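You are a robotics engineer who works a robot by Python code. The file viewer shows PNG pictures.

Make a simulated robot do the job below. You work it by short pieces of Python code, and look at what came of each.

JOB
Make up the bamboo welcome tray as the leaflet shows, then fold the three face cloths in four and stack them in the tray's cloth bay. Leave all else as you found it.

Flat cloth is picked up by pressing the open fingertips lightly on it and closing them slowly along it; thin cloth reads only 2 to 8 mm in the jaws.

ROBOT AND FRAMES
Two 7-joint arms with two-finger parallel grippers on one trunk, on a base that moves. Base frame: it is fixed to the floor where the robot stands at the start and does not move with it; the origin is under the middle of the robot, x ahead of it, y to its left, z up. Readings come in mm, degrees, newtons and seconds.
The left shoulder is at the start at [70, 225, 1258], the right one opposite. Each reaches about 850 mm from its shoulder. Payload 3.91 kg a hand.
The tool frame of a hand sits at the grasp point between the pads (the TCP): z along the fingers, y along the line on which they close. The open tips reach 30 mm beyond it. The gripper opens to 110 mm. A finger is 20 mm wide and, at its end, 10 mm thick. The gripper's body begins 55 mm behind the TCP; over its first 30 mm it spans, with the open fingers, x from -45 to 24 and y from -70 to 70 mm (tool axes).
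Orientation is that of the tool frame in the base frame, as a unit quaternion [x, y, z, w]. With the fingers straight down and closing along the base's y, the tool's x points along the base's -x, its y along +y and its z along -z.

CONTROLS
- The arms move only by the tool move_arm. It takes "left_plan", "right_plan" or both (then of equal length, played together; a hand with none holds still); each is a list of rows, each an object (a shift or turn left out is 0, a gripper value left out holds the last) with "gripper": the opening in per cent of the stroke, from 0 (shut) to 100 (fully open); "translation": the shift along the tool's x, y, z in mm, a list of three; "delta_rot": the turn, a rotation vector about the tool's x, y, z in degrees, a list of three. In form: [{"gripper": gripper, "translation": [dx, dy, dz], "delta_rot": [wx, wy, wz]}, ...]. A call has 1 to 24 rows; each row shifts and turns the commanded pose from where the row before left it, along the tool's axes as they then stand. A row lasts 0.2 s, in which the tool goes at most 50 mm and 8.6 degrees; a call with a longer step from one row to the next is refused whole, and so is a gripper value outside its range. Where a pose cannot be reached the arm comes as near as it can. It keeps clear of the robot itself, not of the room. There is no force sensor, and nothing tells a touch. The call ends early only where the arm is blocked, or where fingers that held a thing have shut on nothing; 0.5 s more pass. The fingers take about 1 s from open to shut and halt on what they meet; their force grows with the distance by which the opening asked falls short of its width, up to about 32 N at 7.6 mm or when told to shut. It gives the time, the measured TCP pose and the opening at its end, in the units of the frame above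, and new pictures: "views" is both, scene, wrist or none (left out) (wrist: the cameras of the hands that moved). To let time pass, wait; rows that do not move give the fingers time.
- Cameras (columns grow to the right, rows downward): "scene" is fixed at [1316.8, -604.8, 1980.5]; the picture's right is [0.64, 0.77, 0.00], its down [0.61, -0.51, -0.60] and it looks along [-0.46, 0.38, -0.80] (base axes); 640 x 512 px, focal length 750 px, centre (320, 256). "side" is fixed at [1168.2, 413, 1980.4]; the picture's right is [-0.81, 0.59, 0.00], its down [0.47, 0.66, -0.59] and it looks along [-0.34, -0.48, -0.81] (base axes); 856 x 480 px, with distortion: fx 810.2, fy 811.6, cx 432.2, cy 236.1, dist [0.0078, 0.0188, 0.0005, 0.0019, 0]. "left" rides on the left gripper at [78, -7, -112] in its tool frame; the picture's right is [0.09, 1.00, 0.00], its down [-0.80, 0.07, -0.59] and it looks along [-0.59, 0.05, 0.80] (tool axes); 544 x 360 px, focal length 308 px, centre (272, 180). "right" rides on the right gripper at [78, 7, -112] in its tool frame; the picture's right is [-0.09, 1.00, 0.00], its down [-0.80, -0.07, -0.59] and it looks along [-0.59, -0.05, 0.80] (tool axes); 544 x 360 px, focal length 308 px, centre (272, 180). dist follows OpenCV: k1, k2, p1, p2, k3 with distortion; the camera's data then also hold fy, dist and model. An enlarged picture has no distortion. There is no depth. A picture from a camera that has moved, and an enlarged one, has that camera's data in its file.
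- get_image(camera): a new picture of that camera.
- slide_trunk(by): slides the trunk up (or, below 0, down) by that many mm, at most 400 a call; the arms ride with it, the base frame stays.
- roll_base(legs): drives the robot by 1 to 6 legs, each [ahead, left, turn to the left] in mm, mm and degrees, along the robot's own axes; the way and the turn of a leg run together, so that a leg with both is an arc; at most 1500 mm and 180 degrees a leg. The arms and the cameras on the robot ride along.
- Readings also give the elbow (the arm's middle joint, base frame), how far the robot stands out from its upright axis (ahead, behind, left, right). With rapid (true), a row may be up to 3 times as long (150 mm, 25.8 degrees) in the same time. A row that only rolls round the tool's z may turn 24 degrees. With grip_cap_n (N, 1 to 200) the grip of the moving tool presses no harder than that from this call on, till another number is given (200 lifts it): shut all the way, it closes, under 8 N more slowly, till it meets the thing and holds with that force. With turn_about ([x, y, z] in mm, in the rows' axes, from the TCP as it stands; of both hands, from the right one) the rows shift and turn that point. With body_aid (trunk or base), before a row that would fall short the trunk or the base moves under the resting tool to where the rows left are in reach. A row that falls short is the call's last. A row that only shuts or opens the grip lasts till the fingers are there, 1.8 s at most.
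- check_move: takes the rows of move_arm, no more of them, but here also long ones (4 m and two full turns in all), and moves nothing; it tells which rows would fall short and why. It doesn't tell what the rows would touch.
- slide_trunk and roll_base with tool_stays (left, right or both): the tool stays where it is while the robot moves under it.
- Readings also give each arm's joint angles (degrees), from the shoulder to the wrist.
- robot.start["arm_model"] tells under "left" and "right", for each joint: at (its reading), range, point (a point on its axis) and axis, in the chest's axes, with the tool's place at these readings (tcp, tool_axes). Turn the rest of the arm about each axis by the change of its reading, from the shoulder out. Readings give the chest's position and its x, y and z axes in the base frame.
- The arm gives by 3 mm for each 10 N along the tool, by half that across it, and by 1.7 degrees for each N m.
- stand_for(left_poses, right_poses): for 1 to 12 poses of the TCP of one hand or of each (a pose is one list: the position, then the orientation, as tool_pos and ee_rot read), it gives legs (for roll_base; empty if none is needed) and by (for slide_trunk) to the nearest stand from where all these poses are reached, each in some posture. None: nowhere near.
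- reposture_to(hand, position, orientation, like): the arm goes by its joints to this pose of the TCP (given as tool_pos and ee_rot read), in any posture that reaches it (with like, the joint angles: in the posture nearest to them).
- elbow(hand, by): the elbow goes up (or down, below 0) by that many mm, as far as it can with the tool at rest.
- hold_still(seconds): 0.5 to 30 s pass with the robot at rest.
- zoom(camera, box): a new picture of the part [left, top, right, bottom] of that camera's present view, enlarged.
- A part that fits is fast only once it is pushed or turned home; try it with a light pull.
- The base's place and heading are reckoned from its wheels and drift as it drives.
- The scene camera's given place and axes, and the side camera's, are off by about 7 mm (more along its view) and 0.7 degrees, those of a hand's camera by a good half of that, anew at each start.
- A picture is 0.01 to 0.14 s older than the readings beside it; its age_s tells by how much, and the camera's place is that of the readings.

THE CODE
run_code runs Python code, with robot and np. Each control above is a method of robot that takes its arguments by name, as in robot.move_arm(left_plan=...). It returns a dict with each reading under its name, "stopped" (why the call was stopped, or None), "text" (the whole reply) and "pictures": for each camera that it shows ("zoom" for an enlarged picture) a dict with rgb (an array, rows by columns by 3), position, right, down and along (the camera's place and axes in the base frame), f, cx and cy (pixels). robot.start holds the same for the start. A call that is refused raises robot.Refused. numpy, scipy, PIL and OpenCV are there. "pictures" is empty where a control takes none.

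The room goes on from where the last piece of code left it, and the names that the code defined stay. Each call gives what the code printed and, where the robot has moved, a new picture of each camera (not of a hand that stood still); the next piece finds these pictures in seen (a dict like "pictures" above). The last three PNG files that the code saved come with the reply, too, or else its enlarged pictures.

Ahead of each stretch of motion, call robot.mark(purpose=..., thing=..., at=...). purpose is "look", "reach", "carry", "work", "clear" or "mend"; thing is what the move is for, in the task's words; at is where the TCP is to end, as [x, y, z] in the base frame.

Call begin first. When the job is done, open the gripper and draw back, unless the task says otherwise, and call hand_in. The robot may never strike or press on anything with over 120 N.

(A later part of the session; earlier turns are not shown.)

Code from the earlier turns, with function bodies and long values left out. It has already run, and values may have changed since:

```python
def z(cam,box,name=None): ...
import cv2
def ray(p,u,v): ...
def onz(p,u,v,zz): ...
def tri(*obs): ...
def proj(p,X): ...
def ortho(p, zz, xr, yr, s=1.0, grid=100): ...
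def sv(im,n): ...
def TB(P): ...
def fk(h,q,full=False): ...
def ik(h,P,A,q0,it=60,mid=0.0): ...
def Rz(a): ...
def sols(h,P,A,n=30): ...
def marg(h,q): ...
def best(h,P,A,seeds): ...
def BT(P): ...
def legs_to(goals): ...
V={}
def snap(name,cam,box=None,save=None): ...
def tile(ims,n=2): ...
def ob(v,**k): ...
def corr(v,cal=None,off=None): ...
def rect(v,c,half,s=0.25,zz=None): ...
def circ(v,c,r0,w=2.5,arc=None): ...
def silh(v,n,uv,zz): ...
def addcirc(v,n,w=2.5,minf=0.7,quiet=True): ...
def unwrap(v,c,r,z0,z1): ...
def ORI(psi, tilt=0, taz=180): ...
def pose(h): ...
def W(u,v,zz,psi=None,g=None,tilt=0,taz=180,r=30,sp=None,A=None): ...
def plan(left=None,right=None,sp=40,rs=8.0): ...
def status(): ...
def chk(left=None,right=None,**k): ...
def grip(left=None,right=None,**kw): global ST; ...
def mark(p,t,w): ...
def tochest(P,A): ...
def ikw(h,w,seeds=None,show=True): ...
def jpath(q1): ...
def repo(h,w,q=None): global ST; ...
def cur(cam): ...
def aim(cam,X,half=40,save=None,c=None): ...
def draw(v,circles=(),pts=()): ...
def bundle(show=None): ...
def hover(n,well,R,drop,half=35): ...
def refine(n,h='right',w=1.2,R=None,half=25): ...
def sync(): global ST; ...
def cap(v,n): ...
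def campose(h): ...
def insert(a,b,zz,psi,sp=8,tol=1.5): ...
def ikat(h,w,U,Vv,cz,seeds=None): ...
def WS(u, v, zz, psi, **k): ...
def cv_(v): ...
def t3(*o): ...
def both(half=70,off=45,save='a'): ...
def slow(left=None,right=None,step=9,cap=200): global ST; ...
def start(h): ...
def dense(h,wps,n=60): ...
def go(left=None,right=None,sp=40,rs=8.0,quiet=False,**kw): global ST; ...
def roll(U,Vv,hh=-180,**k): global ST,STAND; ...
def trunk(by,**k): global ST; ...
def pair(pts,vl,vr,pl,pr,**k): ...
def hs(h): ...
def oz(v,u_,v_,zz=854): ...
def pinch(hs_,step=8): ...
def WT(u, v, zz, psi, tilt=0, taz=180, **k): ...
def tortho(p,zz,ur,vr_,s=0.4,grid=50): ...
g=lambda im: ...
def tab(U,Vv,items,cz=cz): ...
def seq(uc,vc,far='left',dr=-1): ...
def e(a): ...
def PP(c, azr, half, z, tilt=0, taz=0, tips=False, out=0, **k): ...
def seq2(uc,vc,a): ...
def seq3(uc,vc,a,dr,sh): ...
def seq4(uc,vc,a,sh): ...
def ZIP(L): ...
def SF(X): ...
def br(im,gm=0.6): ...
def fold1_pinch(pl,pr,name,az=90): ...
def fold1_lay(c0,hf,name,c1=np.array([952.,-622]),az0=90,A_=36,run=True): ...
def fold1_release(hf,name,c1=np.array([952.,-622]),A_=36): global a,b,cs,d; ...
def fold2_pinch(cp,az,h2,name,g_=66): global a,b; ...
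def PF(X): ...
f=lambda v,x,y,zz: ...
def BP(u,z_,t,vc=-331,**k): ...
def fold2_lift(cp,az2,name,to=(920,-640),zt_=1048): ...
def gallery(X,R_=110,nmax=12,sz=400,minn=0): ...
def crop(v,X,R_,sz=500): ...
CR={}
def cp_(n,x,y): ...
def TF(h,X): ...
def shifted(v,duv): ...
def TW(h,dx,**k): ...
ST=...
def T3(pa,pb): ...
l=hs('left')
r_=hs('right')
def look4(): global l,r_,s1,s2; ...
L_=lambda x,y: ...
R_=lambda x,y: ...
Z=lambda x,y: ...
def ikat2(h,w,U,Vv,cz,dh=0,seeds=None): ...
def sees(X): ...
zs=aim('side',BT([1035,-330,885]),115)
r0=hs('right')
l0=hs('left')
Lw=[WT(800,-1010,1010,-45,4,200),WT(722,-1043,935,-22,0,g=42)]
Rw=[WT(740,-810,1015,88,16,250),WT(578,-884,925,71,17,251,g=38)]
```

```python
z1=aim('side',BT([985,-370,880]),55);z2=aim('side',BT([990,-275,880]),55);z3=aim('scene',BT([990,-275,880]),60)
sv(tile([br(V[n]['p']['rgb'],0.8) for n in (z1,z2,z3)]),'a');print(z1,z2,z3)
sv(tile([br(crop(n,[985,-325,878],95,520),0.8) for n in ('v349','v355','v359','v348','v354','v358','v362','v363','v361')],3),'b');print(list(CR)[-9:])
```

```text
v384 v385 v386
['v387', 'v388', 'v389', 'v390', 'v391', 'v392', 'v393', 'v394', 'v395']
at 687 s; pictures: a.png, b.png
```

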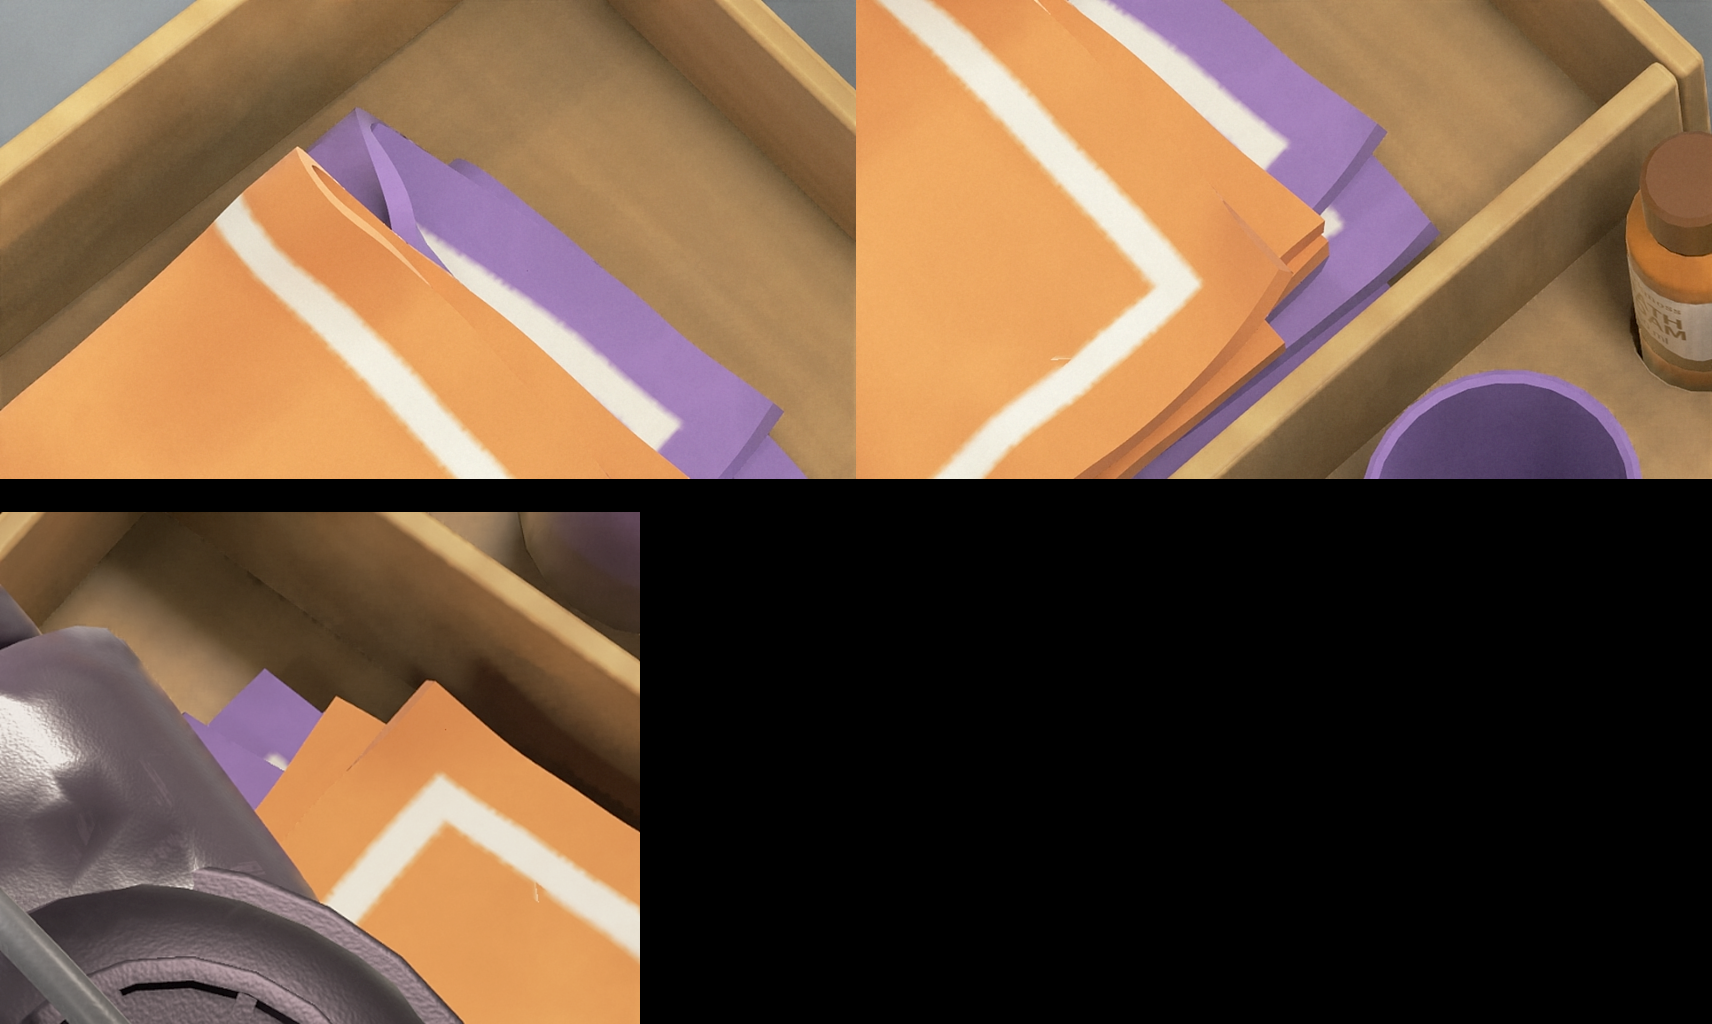

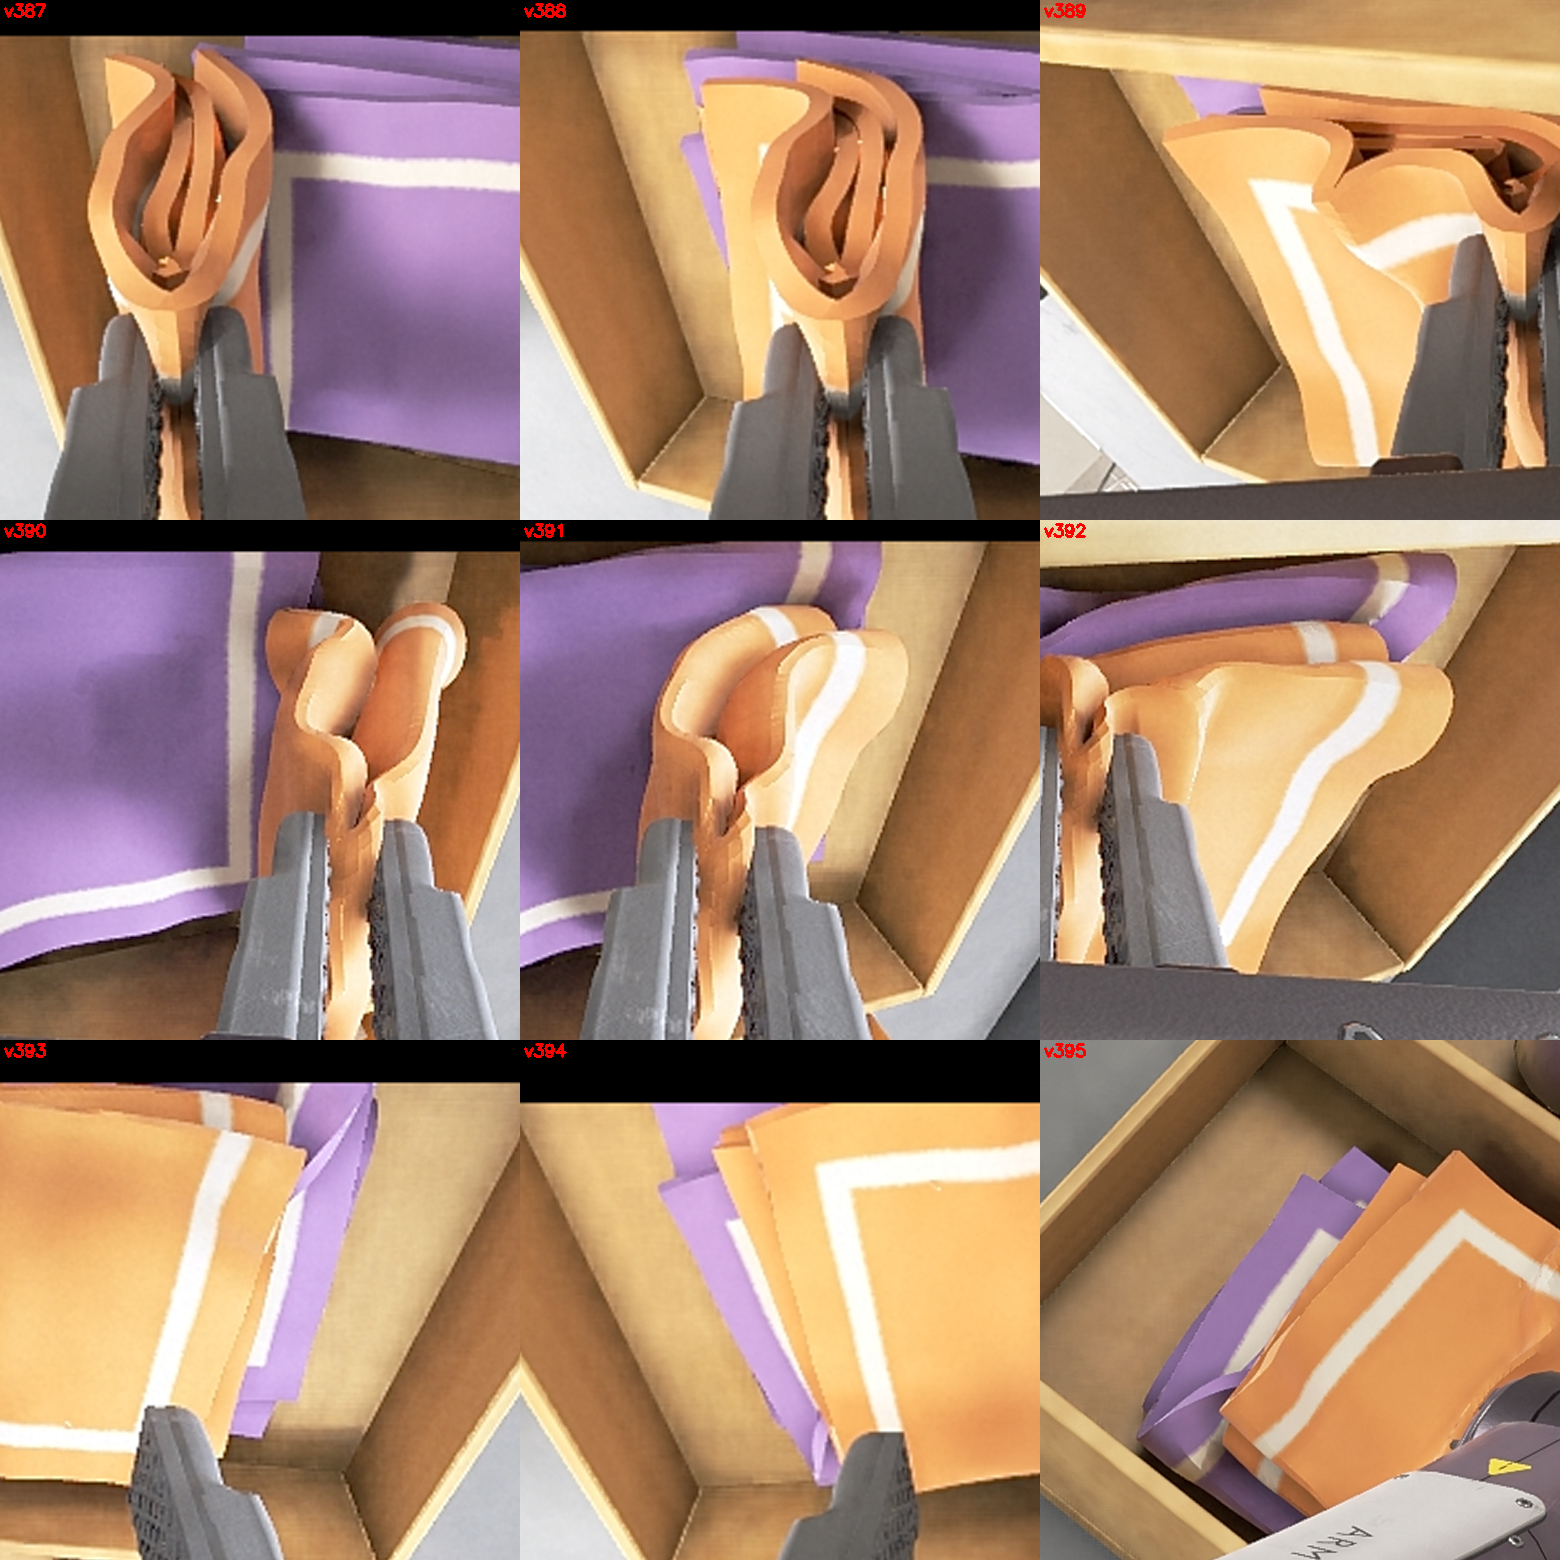

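```python
S=lambda x,y:(z2,x-856,y);C=lambda x,y:(z3,x,y-512)
print('o top corner',t3(S(1289,271),C(433,682)))
print('o stripe',t3(S(1203,283),C(440,773)))
print('mark',t3(S(1052,359),C(538,901)))
print('o 2nd corner',t3(S(1324,221),C(337,697)))
print('p L2 corner',t3(S(1382,124),C(186,712)))
print('p L3 corner',t3(S(1432,224),C(265,669)))
print('o bottom corner',oz(*S(1284,343),880),oz(*S(1284,343),890))
print('p fold corner',t3((z1,358,110),cp_('v395',100,398)))
print('p sliver end',t3((z1,412,225),cp_('v395',200,335)))
print('o fold corner',t3((z1,298,149),cp_('v395',185,367)))
print('gap',oz(*S(1268,318),872))
for n in ('v344','v345'): pass
sv(tile([br(tortho(cv_(n),876,(930,1140),(-430,-230),s=0.3),0.8) for n in ('v342',zs)]),'a')
sv(tile([br(crop(n,[1000,-270,878],45,700),0.6) for n in ('v355','v359')]),'b')
```

```text
o top corner (array([1001.6, -255.5,  911.5]), np.float64(0.5))
o stripe (array([1015.3, -270. ,  904.4]), np.float64(0.1))
mark (array([1050.2, -280.6,  901.8]), np.float64(0.0))
o 2nd corner (array([ 984.4, -265.8,  897. ]), np.float64(0.0))
p L2 corner (array([ 955.1, -283.1,  878.9]), np.float64(0.5))
p L3 corner (array([ 961.4, -258.4,  872.3]), np.float64(0.0))
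o bottom corner [1006.4 -256.5  880. ] [1008.5 -252.2  890. ]
p fold corner (array([ 976.2, -407.3,  883.5]), np.float64(0.4))
p sliver end (array([ 989.4, -369.1,  893.6]), np.float64(0.8))
o fold corner (array([ 999. , -391. ,  915.1]), np.float64(0.8))
gap [1003.4 -267.2  872. ]
at 687 s; pictures: a.png, b.png
```

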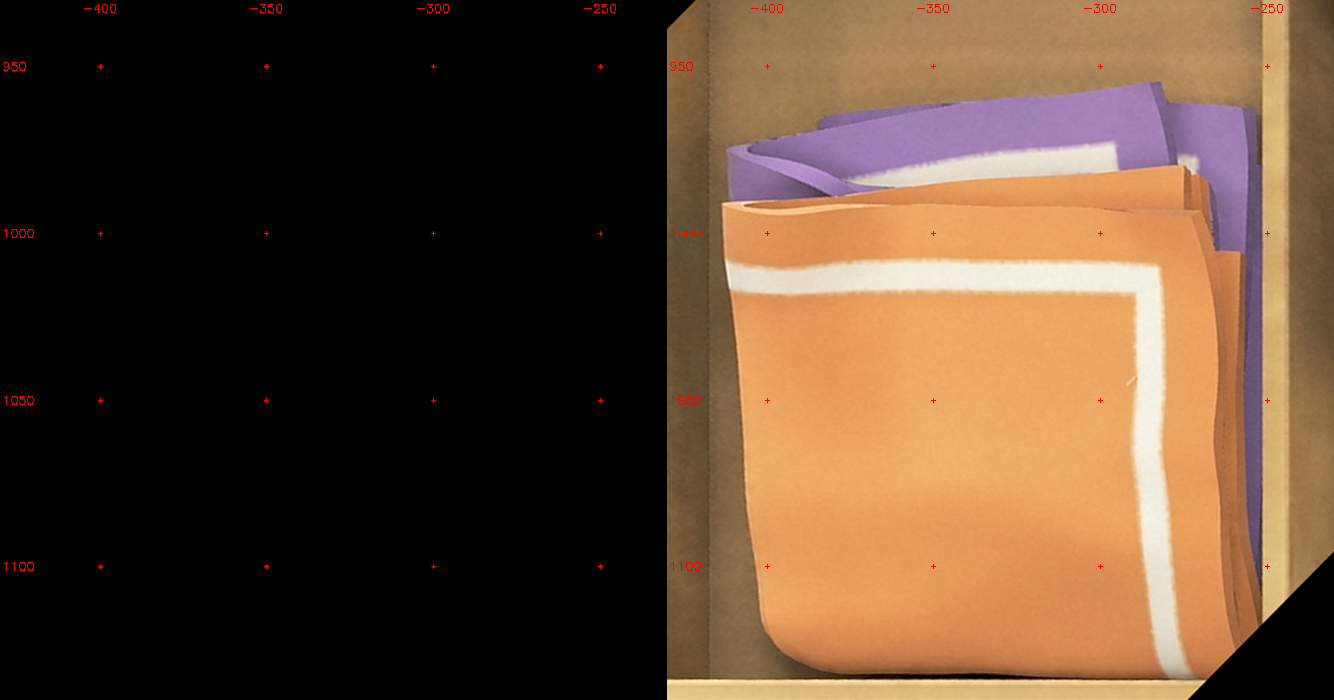

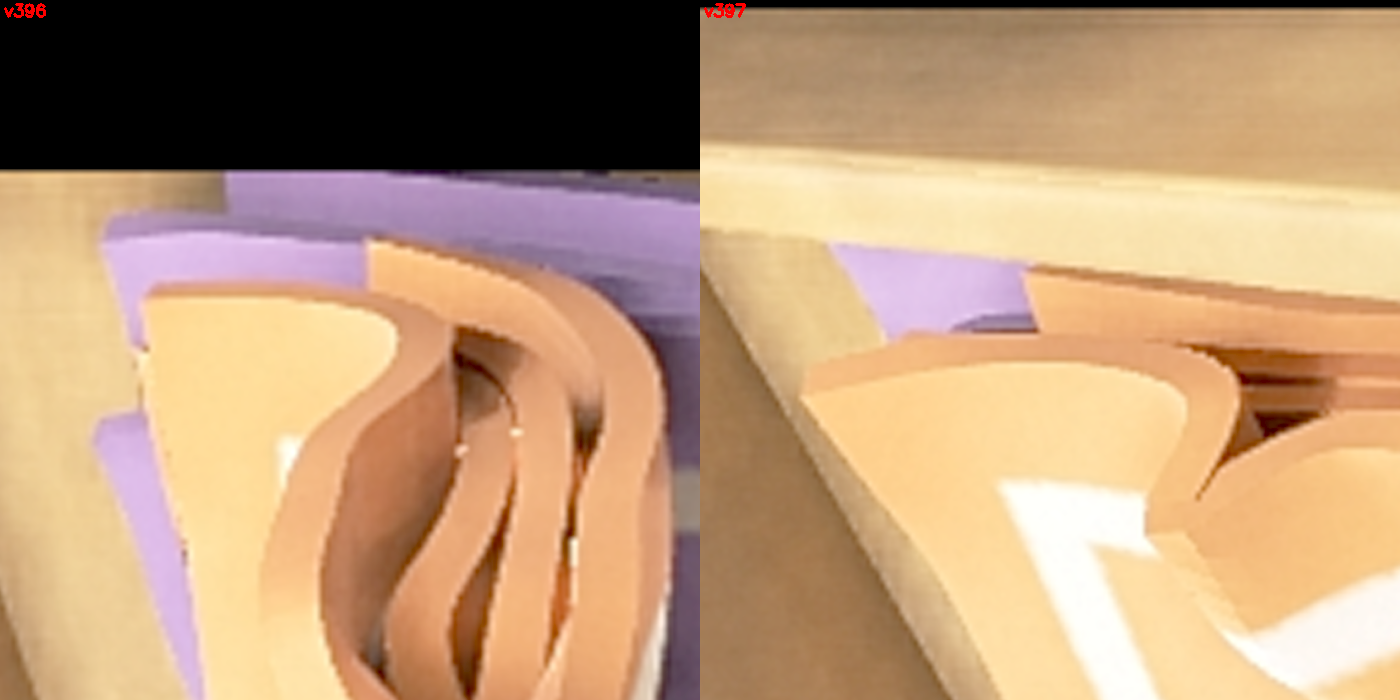

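```python
Lw=[WT(800,-1010,1010,-45,4,200),WT(722,-1043,925,-22,0,g=42)]
Rw=[WT(740,-810,1015,88,16,250),WT(578,-884,922,71,17,251,g=38)]
r=chk(left=Lw,right=Rw,sp=35)
def lookh(fx=2.5):
    global l,r_
    l=hs('left');r_=hs('right')
    sv(cv2.resize(tile([V[l]['p']['rgb'][:260],V[r_]['p']['rgb'][:260]],1),None,fx=fx,fy=fx,interpolation=cv2.INTER_CUBIC),'b');print(l,r_)
if 'every row' in r['text']:
    mark('reach','teal face cloth',BT([717,-1041,883]))
    go(left=Lw,right=Rw,sp=35);lookh();status()
```

```text
12 rows: every row is in reach
left 12 rows, err [ 0.   1.1 -1. ] w 41.0
right 12 rows, err [-0.4 -0.3 -0.5] w 37.4
v398 v399
left [  722.  -1041.9   954. ] psi 337.9 tilt 0.2 w 41.0 [ 100.   15. -120.   69.  -67.   19.  105.] elb [  987. -1135.  1315.]
right [ 580.5 -876.   950.2] psi 71.2 tilt 17.1 w 37.4 [  91.   14. -109.   52.  -58.   16.   80.] elb [ 806. -597. 1272.]
t 690.9 stopped None
at 691 s; pictures: scene, right, left, side, b.png
```

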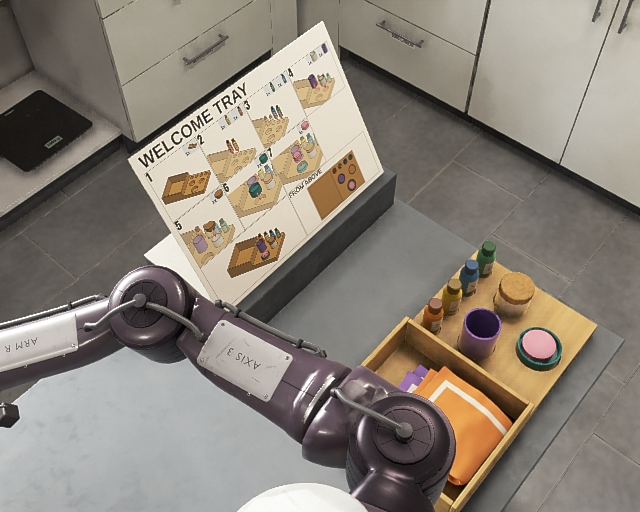

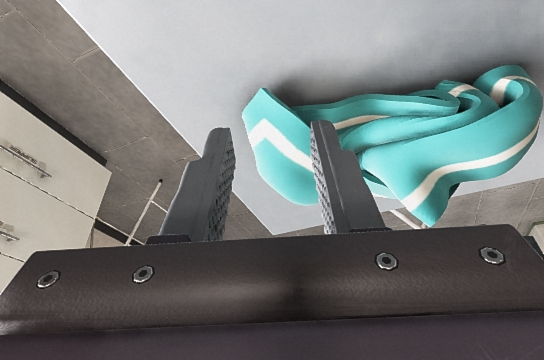

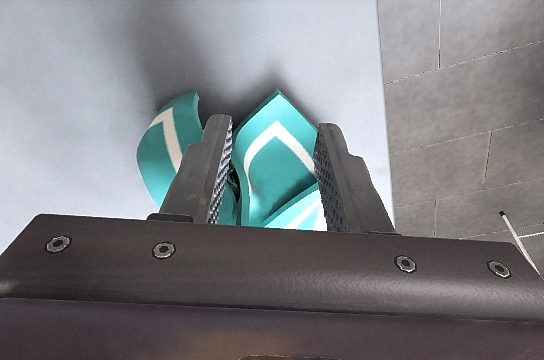

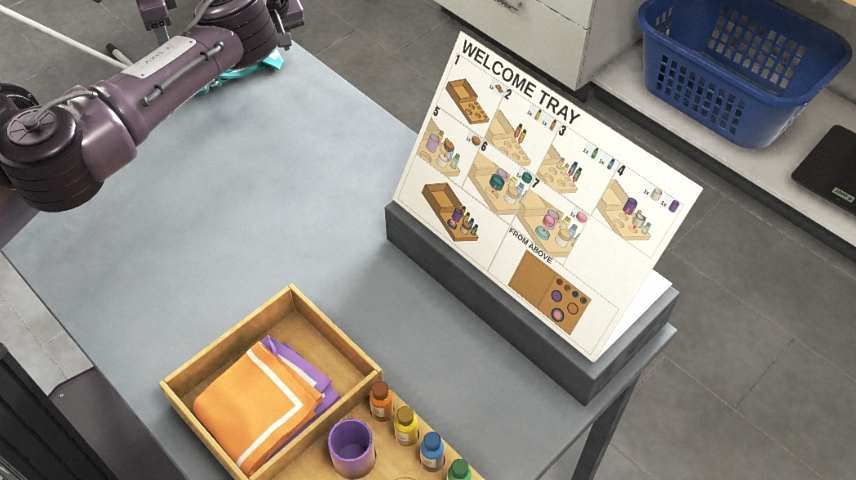

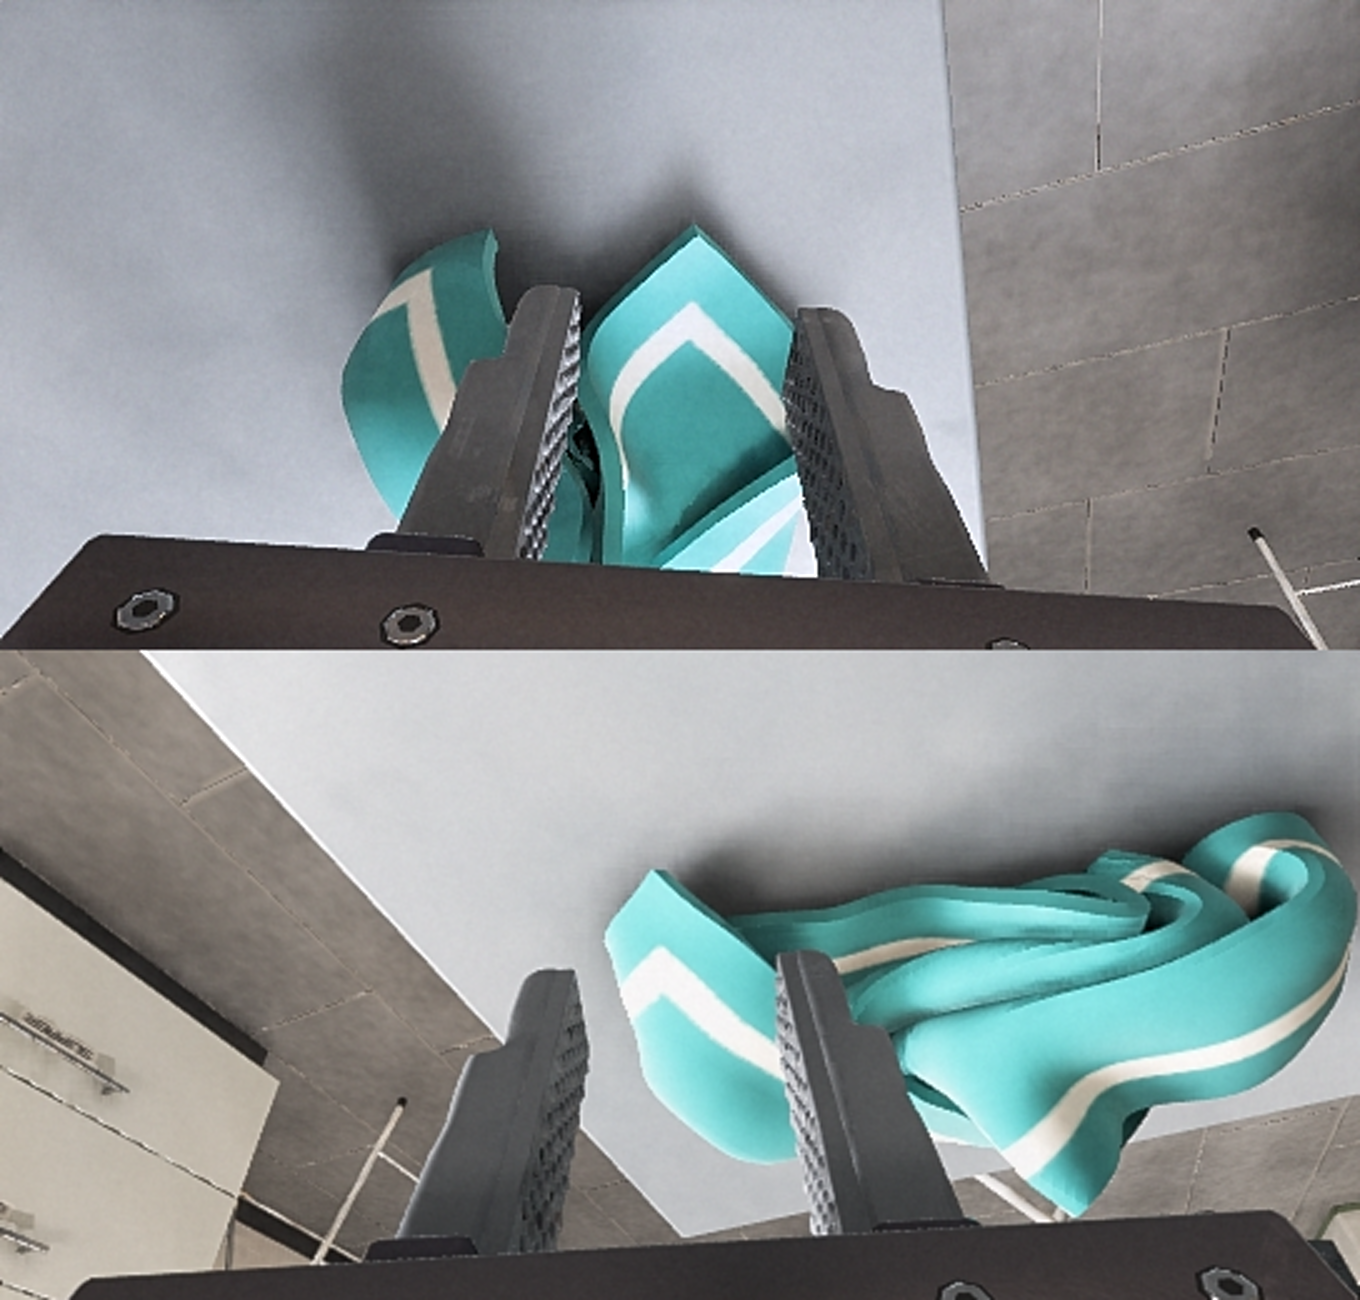

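```python
L_=lambda x,y:(l,x/2.5,y/2.5);R_=lambda x,y:(r_,x/2.5,(y-650)/2.5)
print('B',oz(*L_(697,236),857),oz(*L_(697,236),863),t3(L_(697,236),('v382',96,165)),t3(L_(697,236),Z(541,466)))
print('B stripe',oz(*L_(695,302),856),oz(*L_(695,302),862))
print('C stripe',t3(L_(432,268),('v382',97,134)),t3(L_(432,268),Z(622,580)))
print('A',oz(*R_(654,870),855),oz(*R_(654,870),862),oz(*R_(654,870),872),t3(R_(654,870),Z(1247,462)),t3(R_(654,870),cp_('v367',272,690)))
print('A stripe',t3(R_(664,945),Z(1222,402)),t3(R_(664,945),cp_('v367',305,712)),oz(*R_(664,945),869))
print('A kink',t3(R_(605,935),Z(1275,405)),t3(R_(605,935),cp_('v367',330,728)))
print('ridge',t3(R_(1082,1215),Z(788,244)))
print('low edge',oz(*R_(730,917),853),oz(*R_(800,912),853),oz(*R_(730,917),860))
za=aim('right',BT([572,-908,865]),35);sv(cv2.resize(V[za]['p']['rgb'],None,fx=2,fy=2,interpolation=cv2.INTER_CUBIC),'a');print(za)
```

```text
B [  717.7 -1044.2   857. ] [  719.9 -1044.8   863. ] (array([  718.5, -1044.3,   855.5]), np.float64(1.3)) (array([  722.2, -1044.7,   858.4]), np.float64(3.7))
B stripe [  698.8 -1038.1   856. ] [  701.6 -1038.8   862. ]
C stripe (array([ 735.2, -977.3,  869. ]), np.float64(1.0)) (array([ 737.2, -976.9,  866.8]), np.float64(3.6))
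A [ 566.4 -898.4  855. ] [ 568.5 -893.7  862. ] [ 571.5 -887.   872. ] (array([ 565.1, -905.9,  846.2]), np.float64(2.1)) (array([ 568.8, -898.2,  852.9]), np.float64(3.1))
A stripe (array([ 557.2, -928.3,  850.9]), np.float64(1.5)) (array([ 564.9, -911.3,  868.3]), np.float64(2.2)) [ 562.9 -912.   869. ]
A kink (array([ 541.3, -922.2,  844.5]), np.float64(2.3)) (array([ 546.3, -911.1,  856. ]), np.float64(1.7))
ridge (array([ 649.3, -999.6,  926.8]), np.float64(2.1))
low edge [ 578.9 -923.3  853. ] [ 597.8 -930.   853. ] [ 580.5 -917.7  860. ]
v400
at 691 s; pictures: a.png
```

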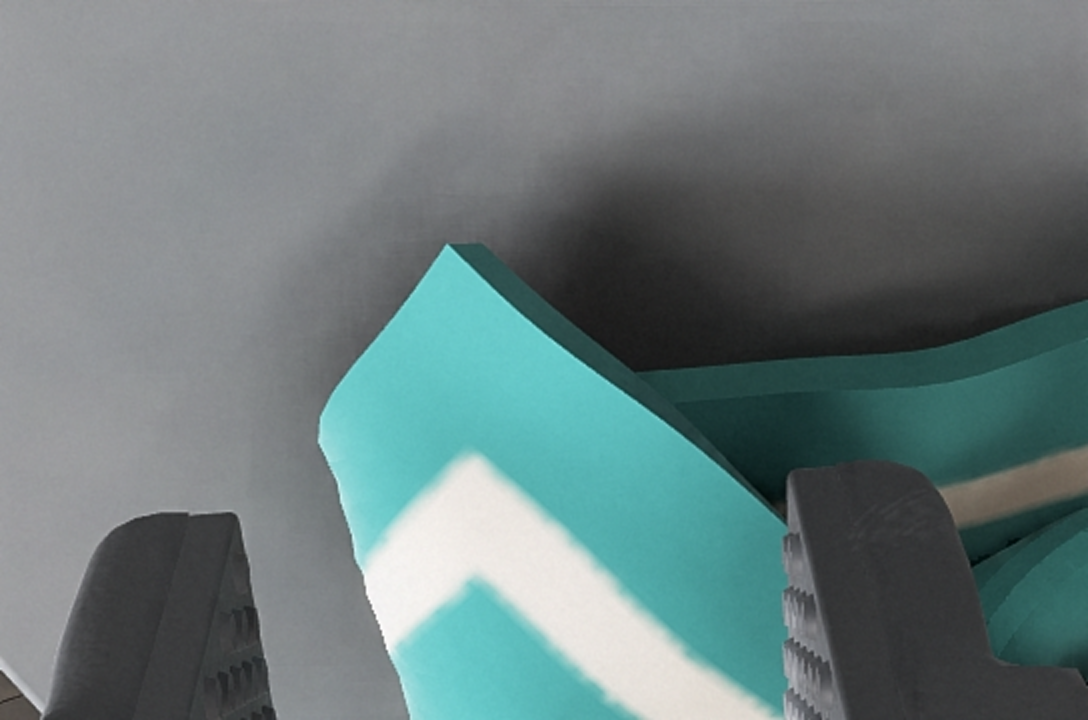

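```python
Lw=[WT(709,-1041.3,880,-18,0,g=41,r=8),WT(709,-1041.3,852.5,-18,0,g=41,sp=10)]
Rw=[WT(567.8,-895,880,73,17,253,g=35,r=8),WT(565.5,-902.8,855,73,17,253,g=35,sp=10)]
r=chk(left=Lw,right=Rw,sp=25)
if 'every row' in r['text']:
    go(left=Lw,right=Rw,sp=25);lookh();status()
```

```text
6 rows: every row is in reach
left 6 rows, err [0.4 0.7 0.7] w 40.8
right 6 rows, err [-1.6 -1.3  0.1] w 34.4
v401 v402
left [  709.4 -1040.6   883.2] psi 342.1 tilt 0.3 w 40.8 [  90.   10. -122.   57.  -63.   16.  105.] elb [  971. -1112.  1266.]
right [ 566.4 -895.7  883.8] psi 73.2 tilt 17.1 w 34.4 [  82.    2. -115.   30.  -52.   23.   74.] elb [ 826. -659. 1225.]
t 692.6 stopped None
at 693 s; pictures: scene, right, left, side, b.png
```

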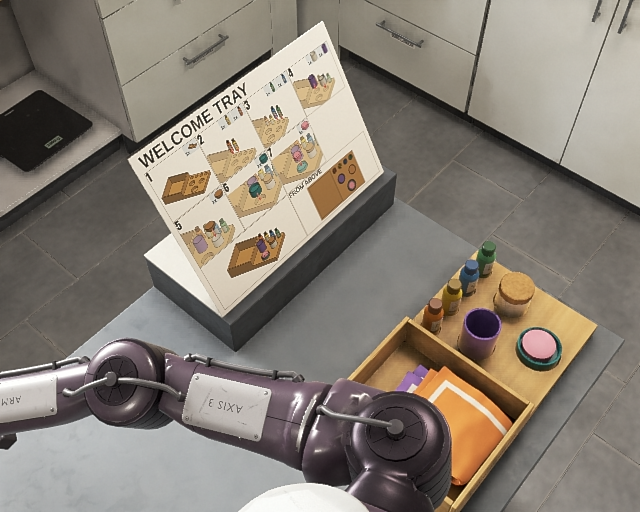

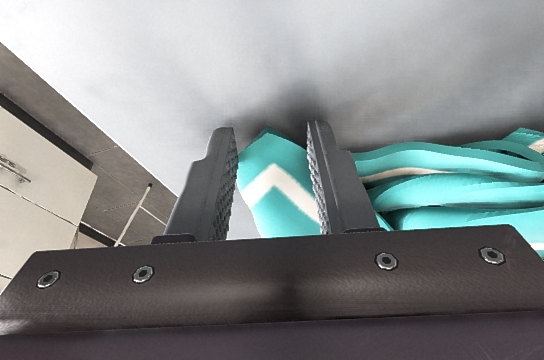

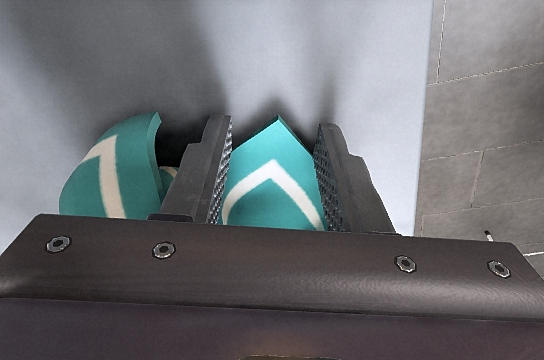

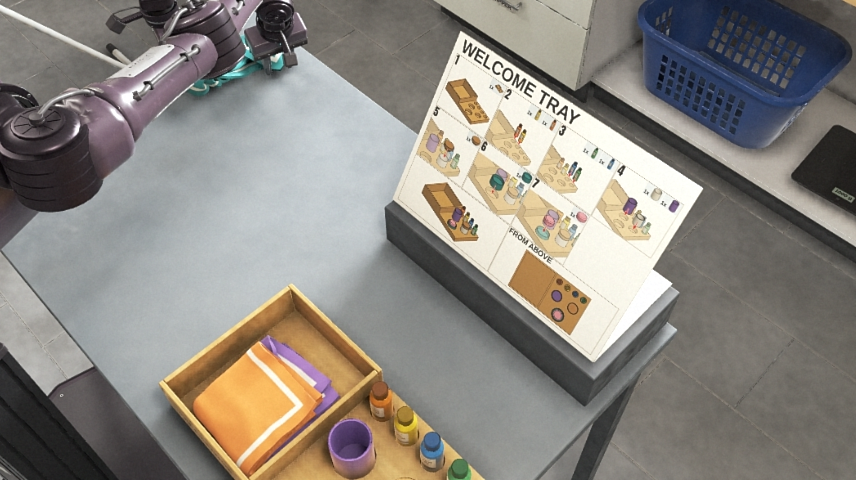

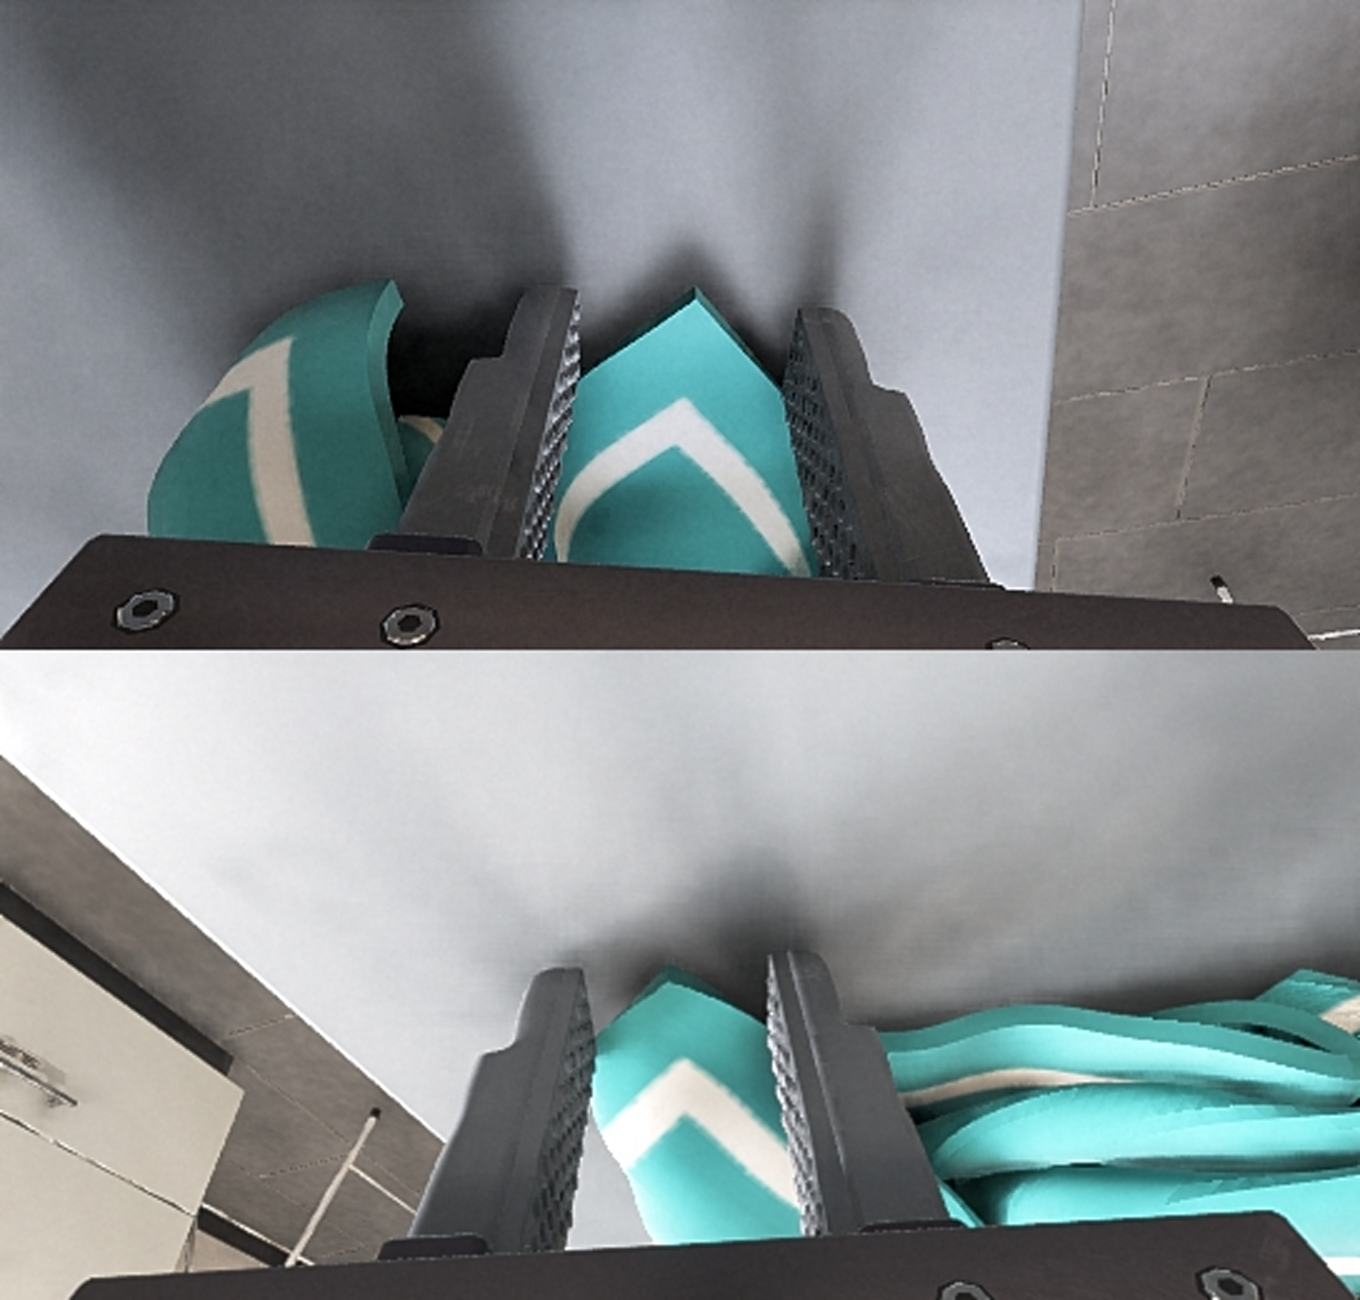

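```python
print(TF('left',t3(('v398',697/2.5,236/2.5),(l,695/2.5,300/2.5))),TF('right',t3(('v399',654/2.5,220/2.5),(r_,665/2.5,328/2.5))))
pinch(['left','right']);lookh();status()
za=aim('right',BT([566,-903,862]),25);zb=aim('left',BT([709,-1041,858]),25);sv(cv2.resize(tile([br(V[zb]['p']['rgb']),V[za]['p']['rgb']]),None,fx=1.5,fy=1.5,interpolation=cv2.INTER_CUBIC),'a')
```

```text
[ 0.8  1.8 18.9] [ 3.1 -1.3  6.1]
left width 14.7 [  709.  -1040.6   883.1] None
right width 15.5 [ 566.5 -895.6  882.7] None
left width 6.2 None
right width 3.8 None
v403 v404
left [  709.2 -1040.5   883.2] psi 342.4 tilt 0.4 w 6.2 [  90.   10. -122.   57.  -63.   16.  106.] elb [  971. -1112.  1266.]
right [ 566.1 -896.2  883.3] psi 72.9 tilt 17.0 w 3.8 [  82.    1. -116.   28.  -52.   24.   74.] elb [ 827. -664. 1223.]
t 700.1 stopped None
at 700 s; pictures: scene, right, left, side, b.png, a.png
```

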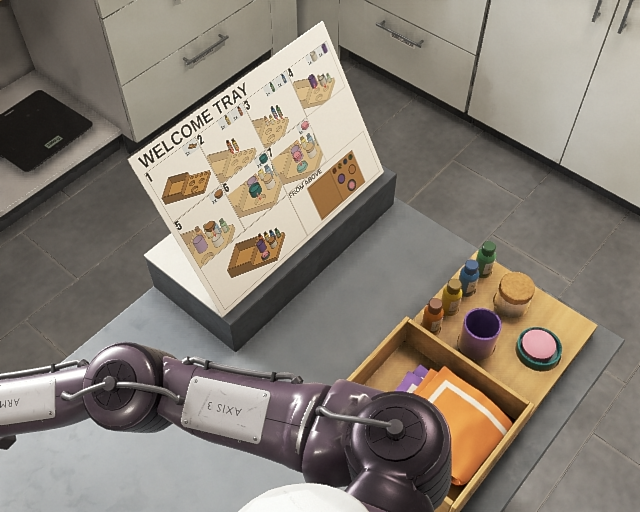

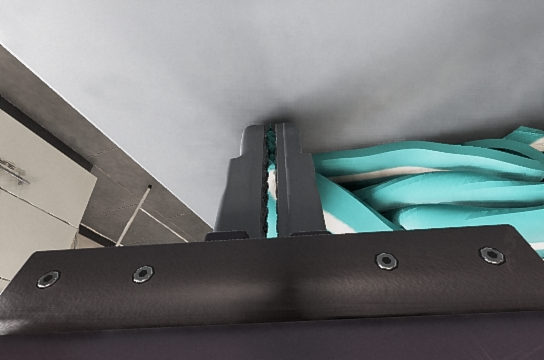

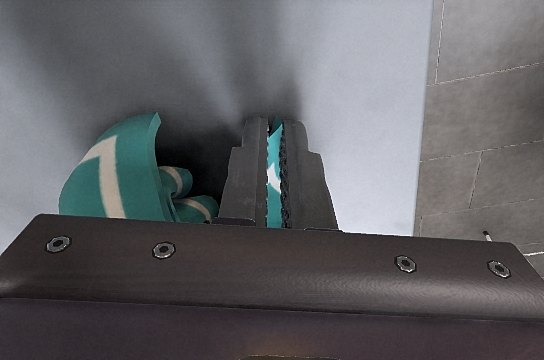

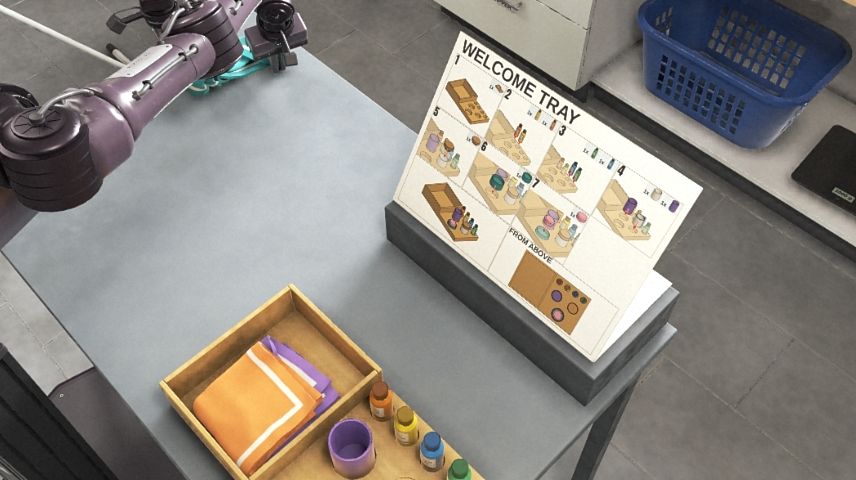

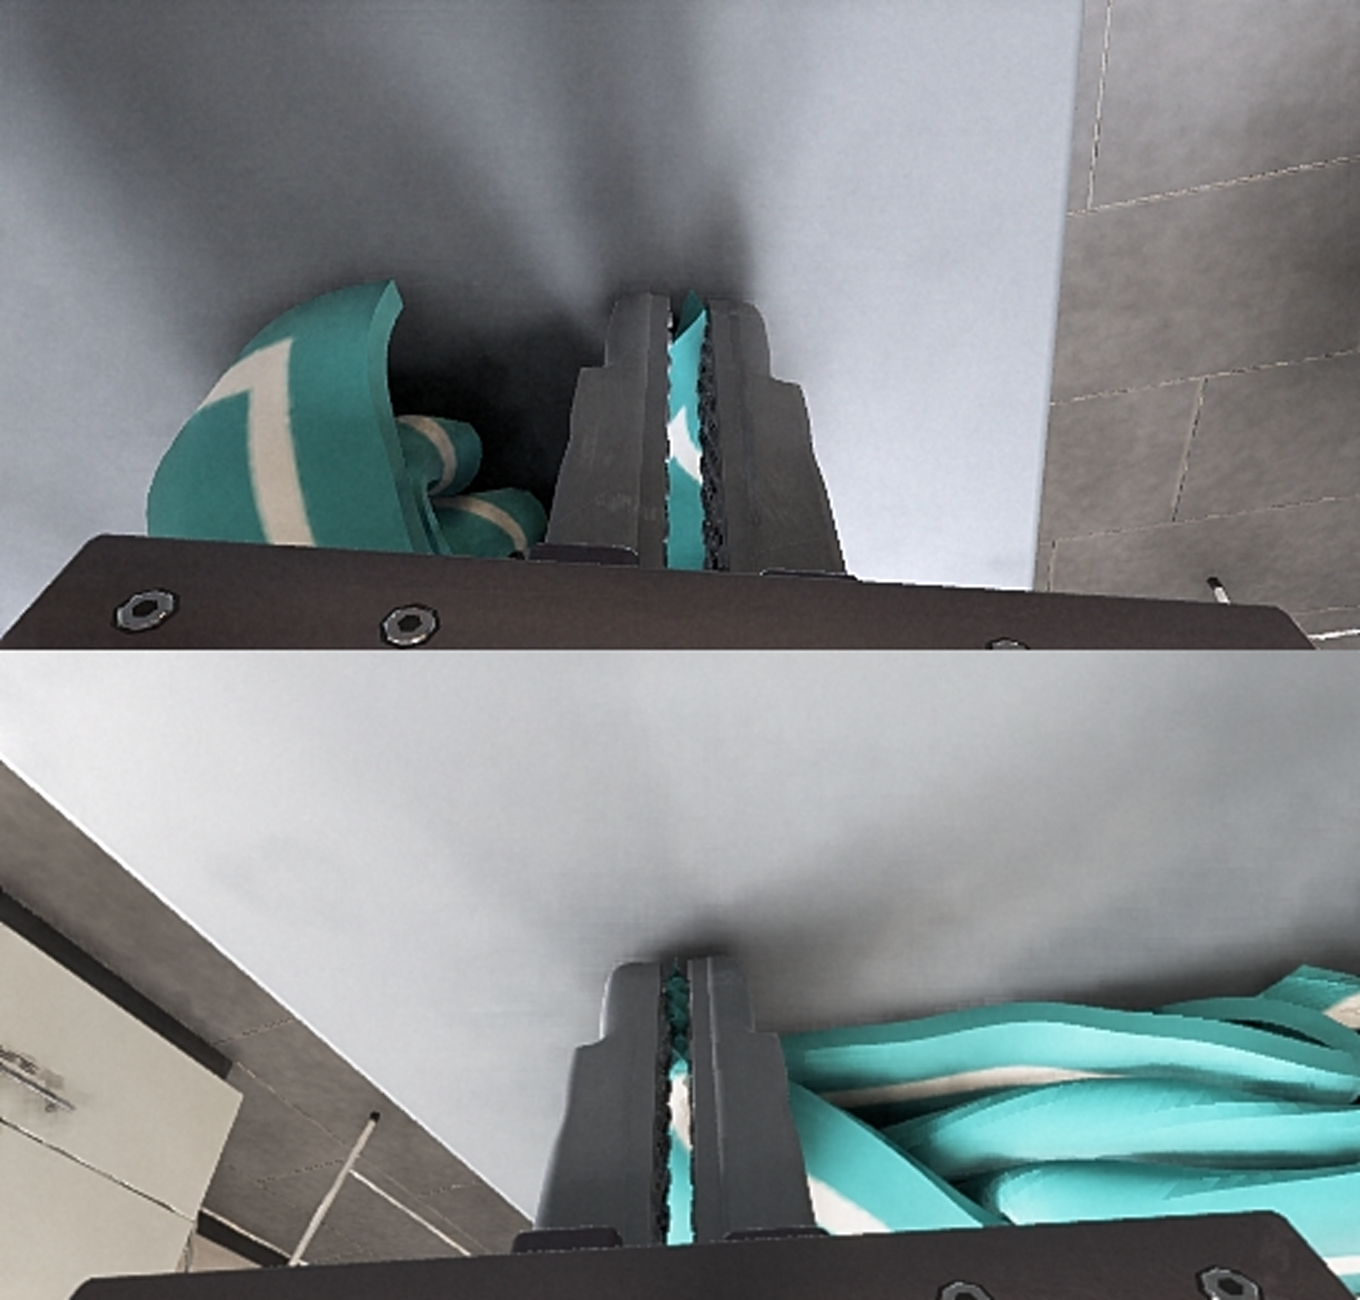

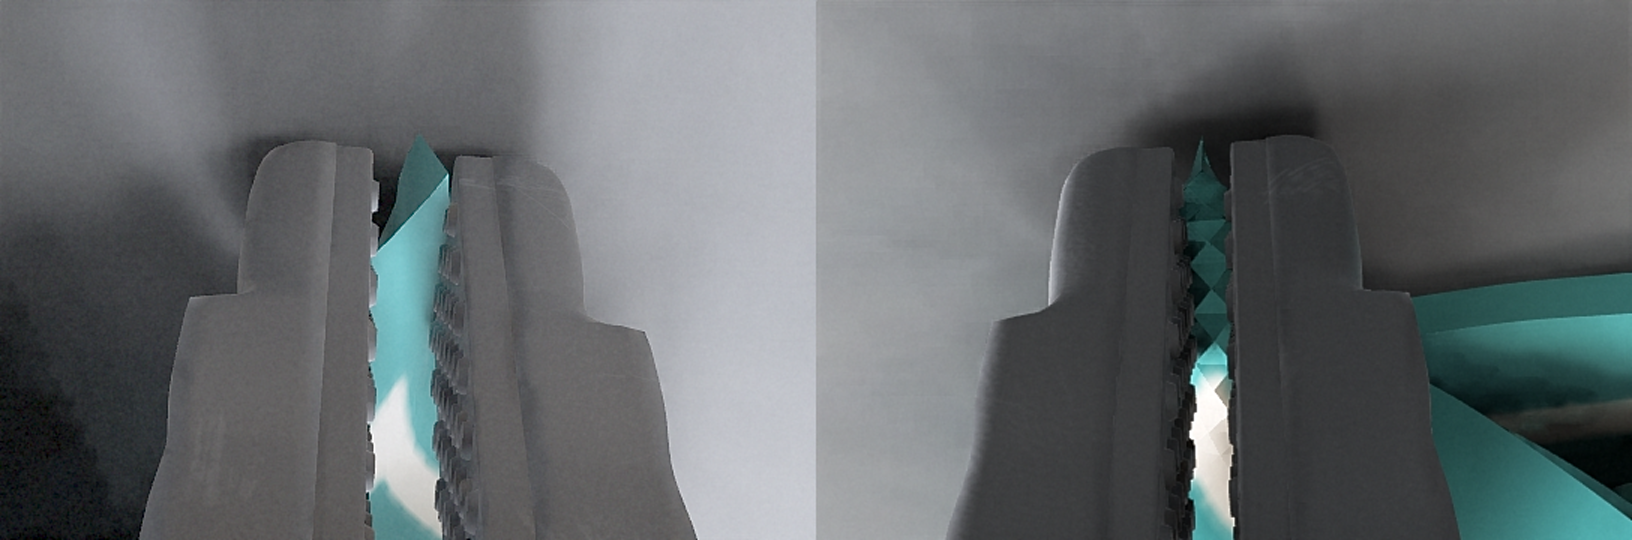

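```python
Lw=[WT(714,-1043,900,-18,0,r=20),WT(790,-1022,975,-62,4,198),WT(877,-995,1005,-112,6,198)]
Rw=[WT(575,-886,905,73,17,253,r=20),WT(682,-818,980,78,11,230),WT(804,-769,1005,88,6,198)]
r=chk(left=Lw,right=Rw,sp=25,rs=7)
if 'every row' in r['text']:
    mark('carry','teal face cloth',BT([877,-995,1175]))
    go(left=Lw,right=Rw,sp=25,rs=7)
    trunk(140);status()
    lookh();s2=aim('side',BT([840,-880,1020]),220);sv(V[s2]['p']['rgb'],'a')
```

```text
17 rows: every row is in reach
left 17 rows, err [ 0.7  0.4 -0.7] w 4.0
right 17 rows, err [1.9 1.9 0.5] w 3.8
left [ 879.7 -993.7 1173.5] psi 247.9 tilt 5.8 w 4.0 [ 124.   31. -124.  122.  -62.   11.   46.] elb [ 1073. -1190.  1555.]
right [ 809.  -766.8 1174. ] psi 88.0 tilt 5.7 w 3.8 [ 116.   35. -114.  121.  -72.    8.  104.] elb [ 833. -482. 1518.]
t 706.9 stopped None
v407 v408
at 708 s; pictures: scene, right, left, side, b.png, a.png
```

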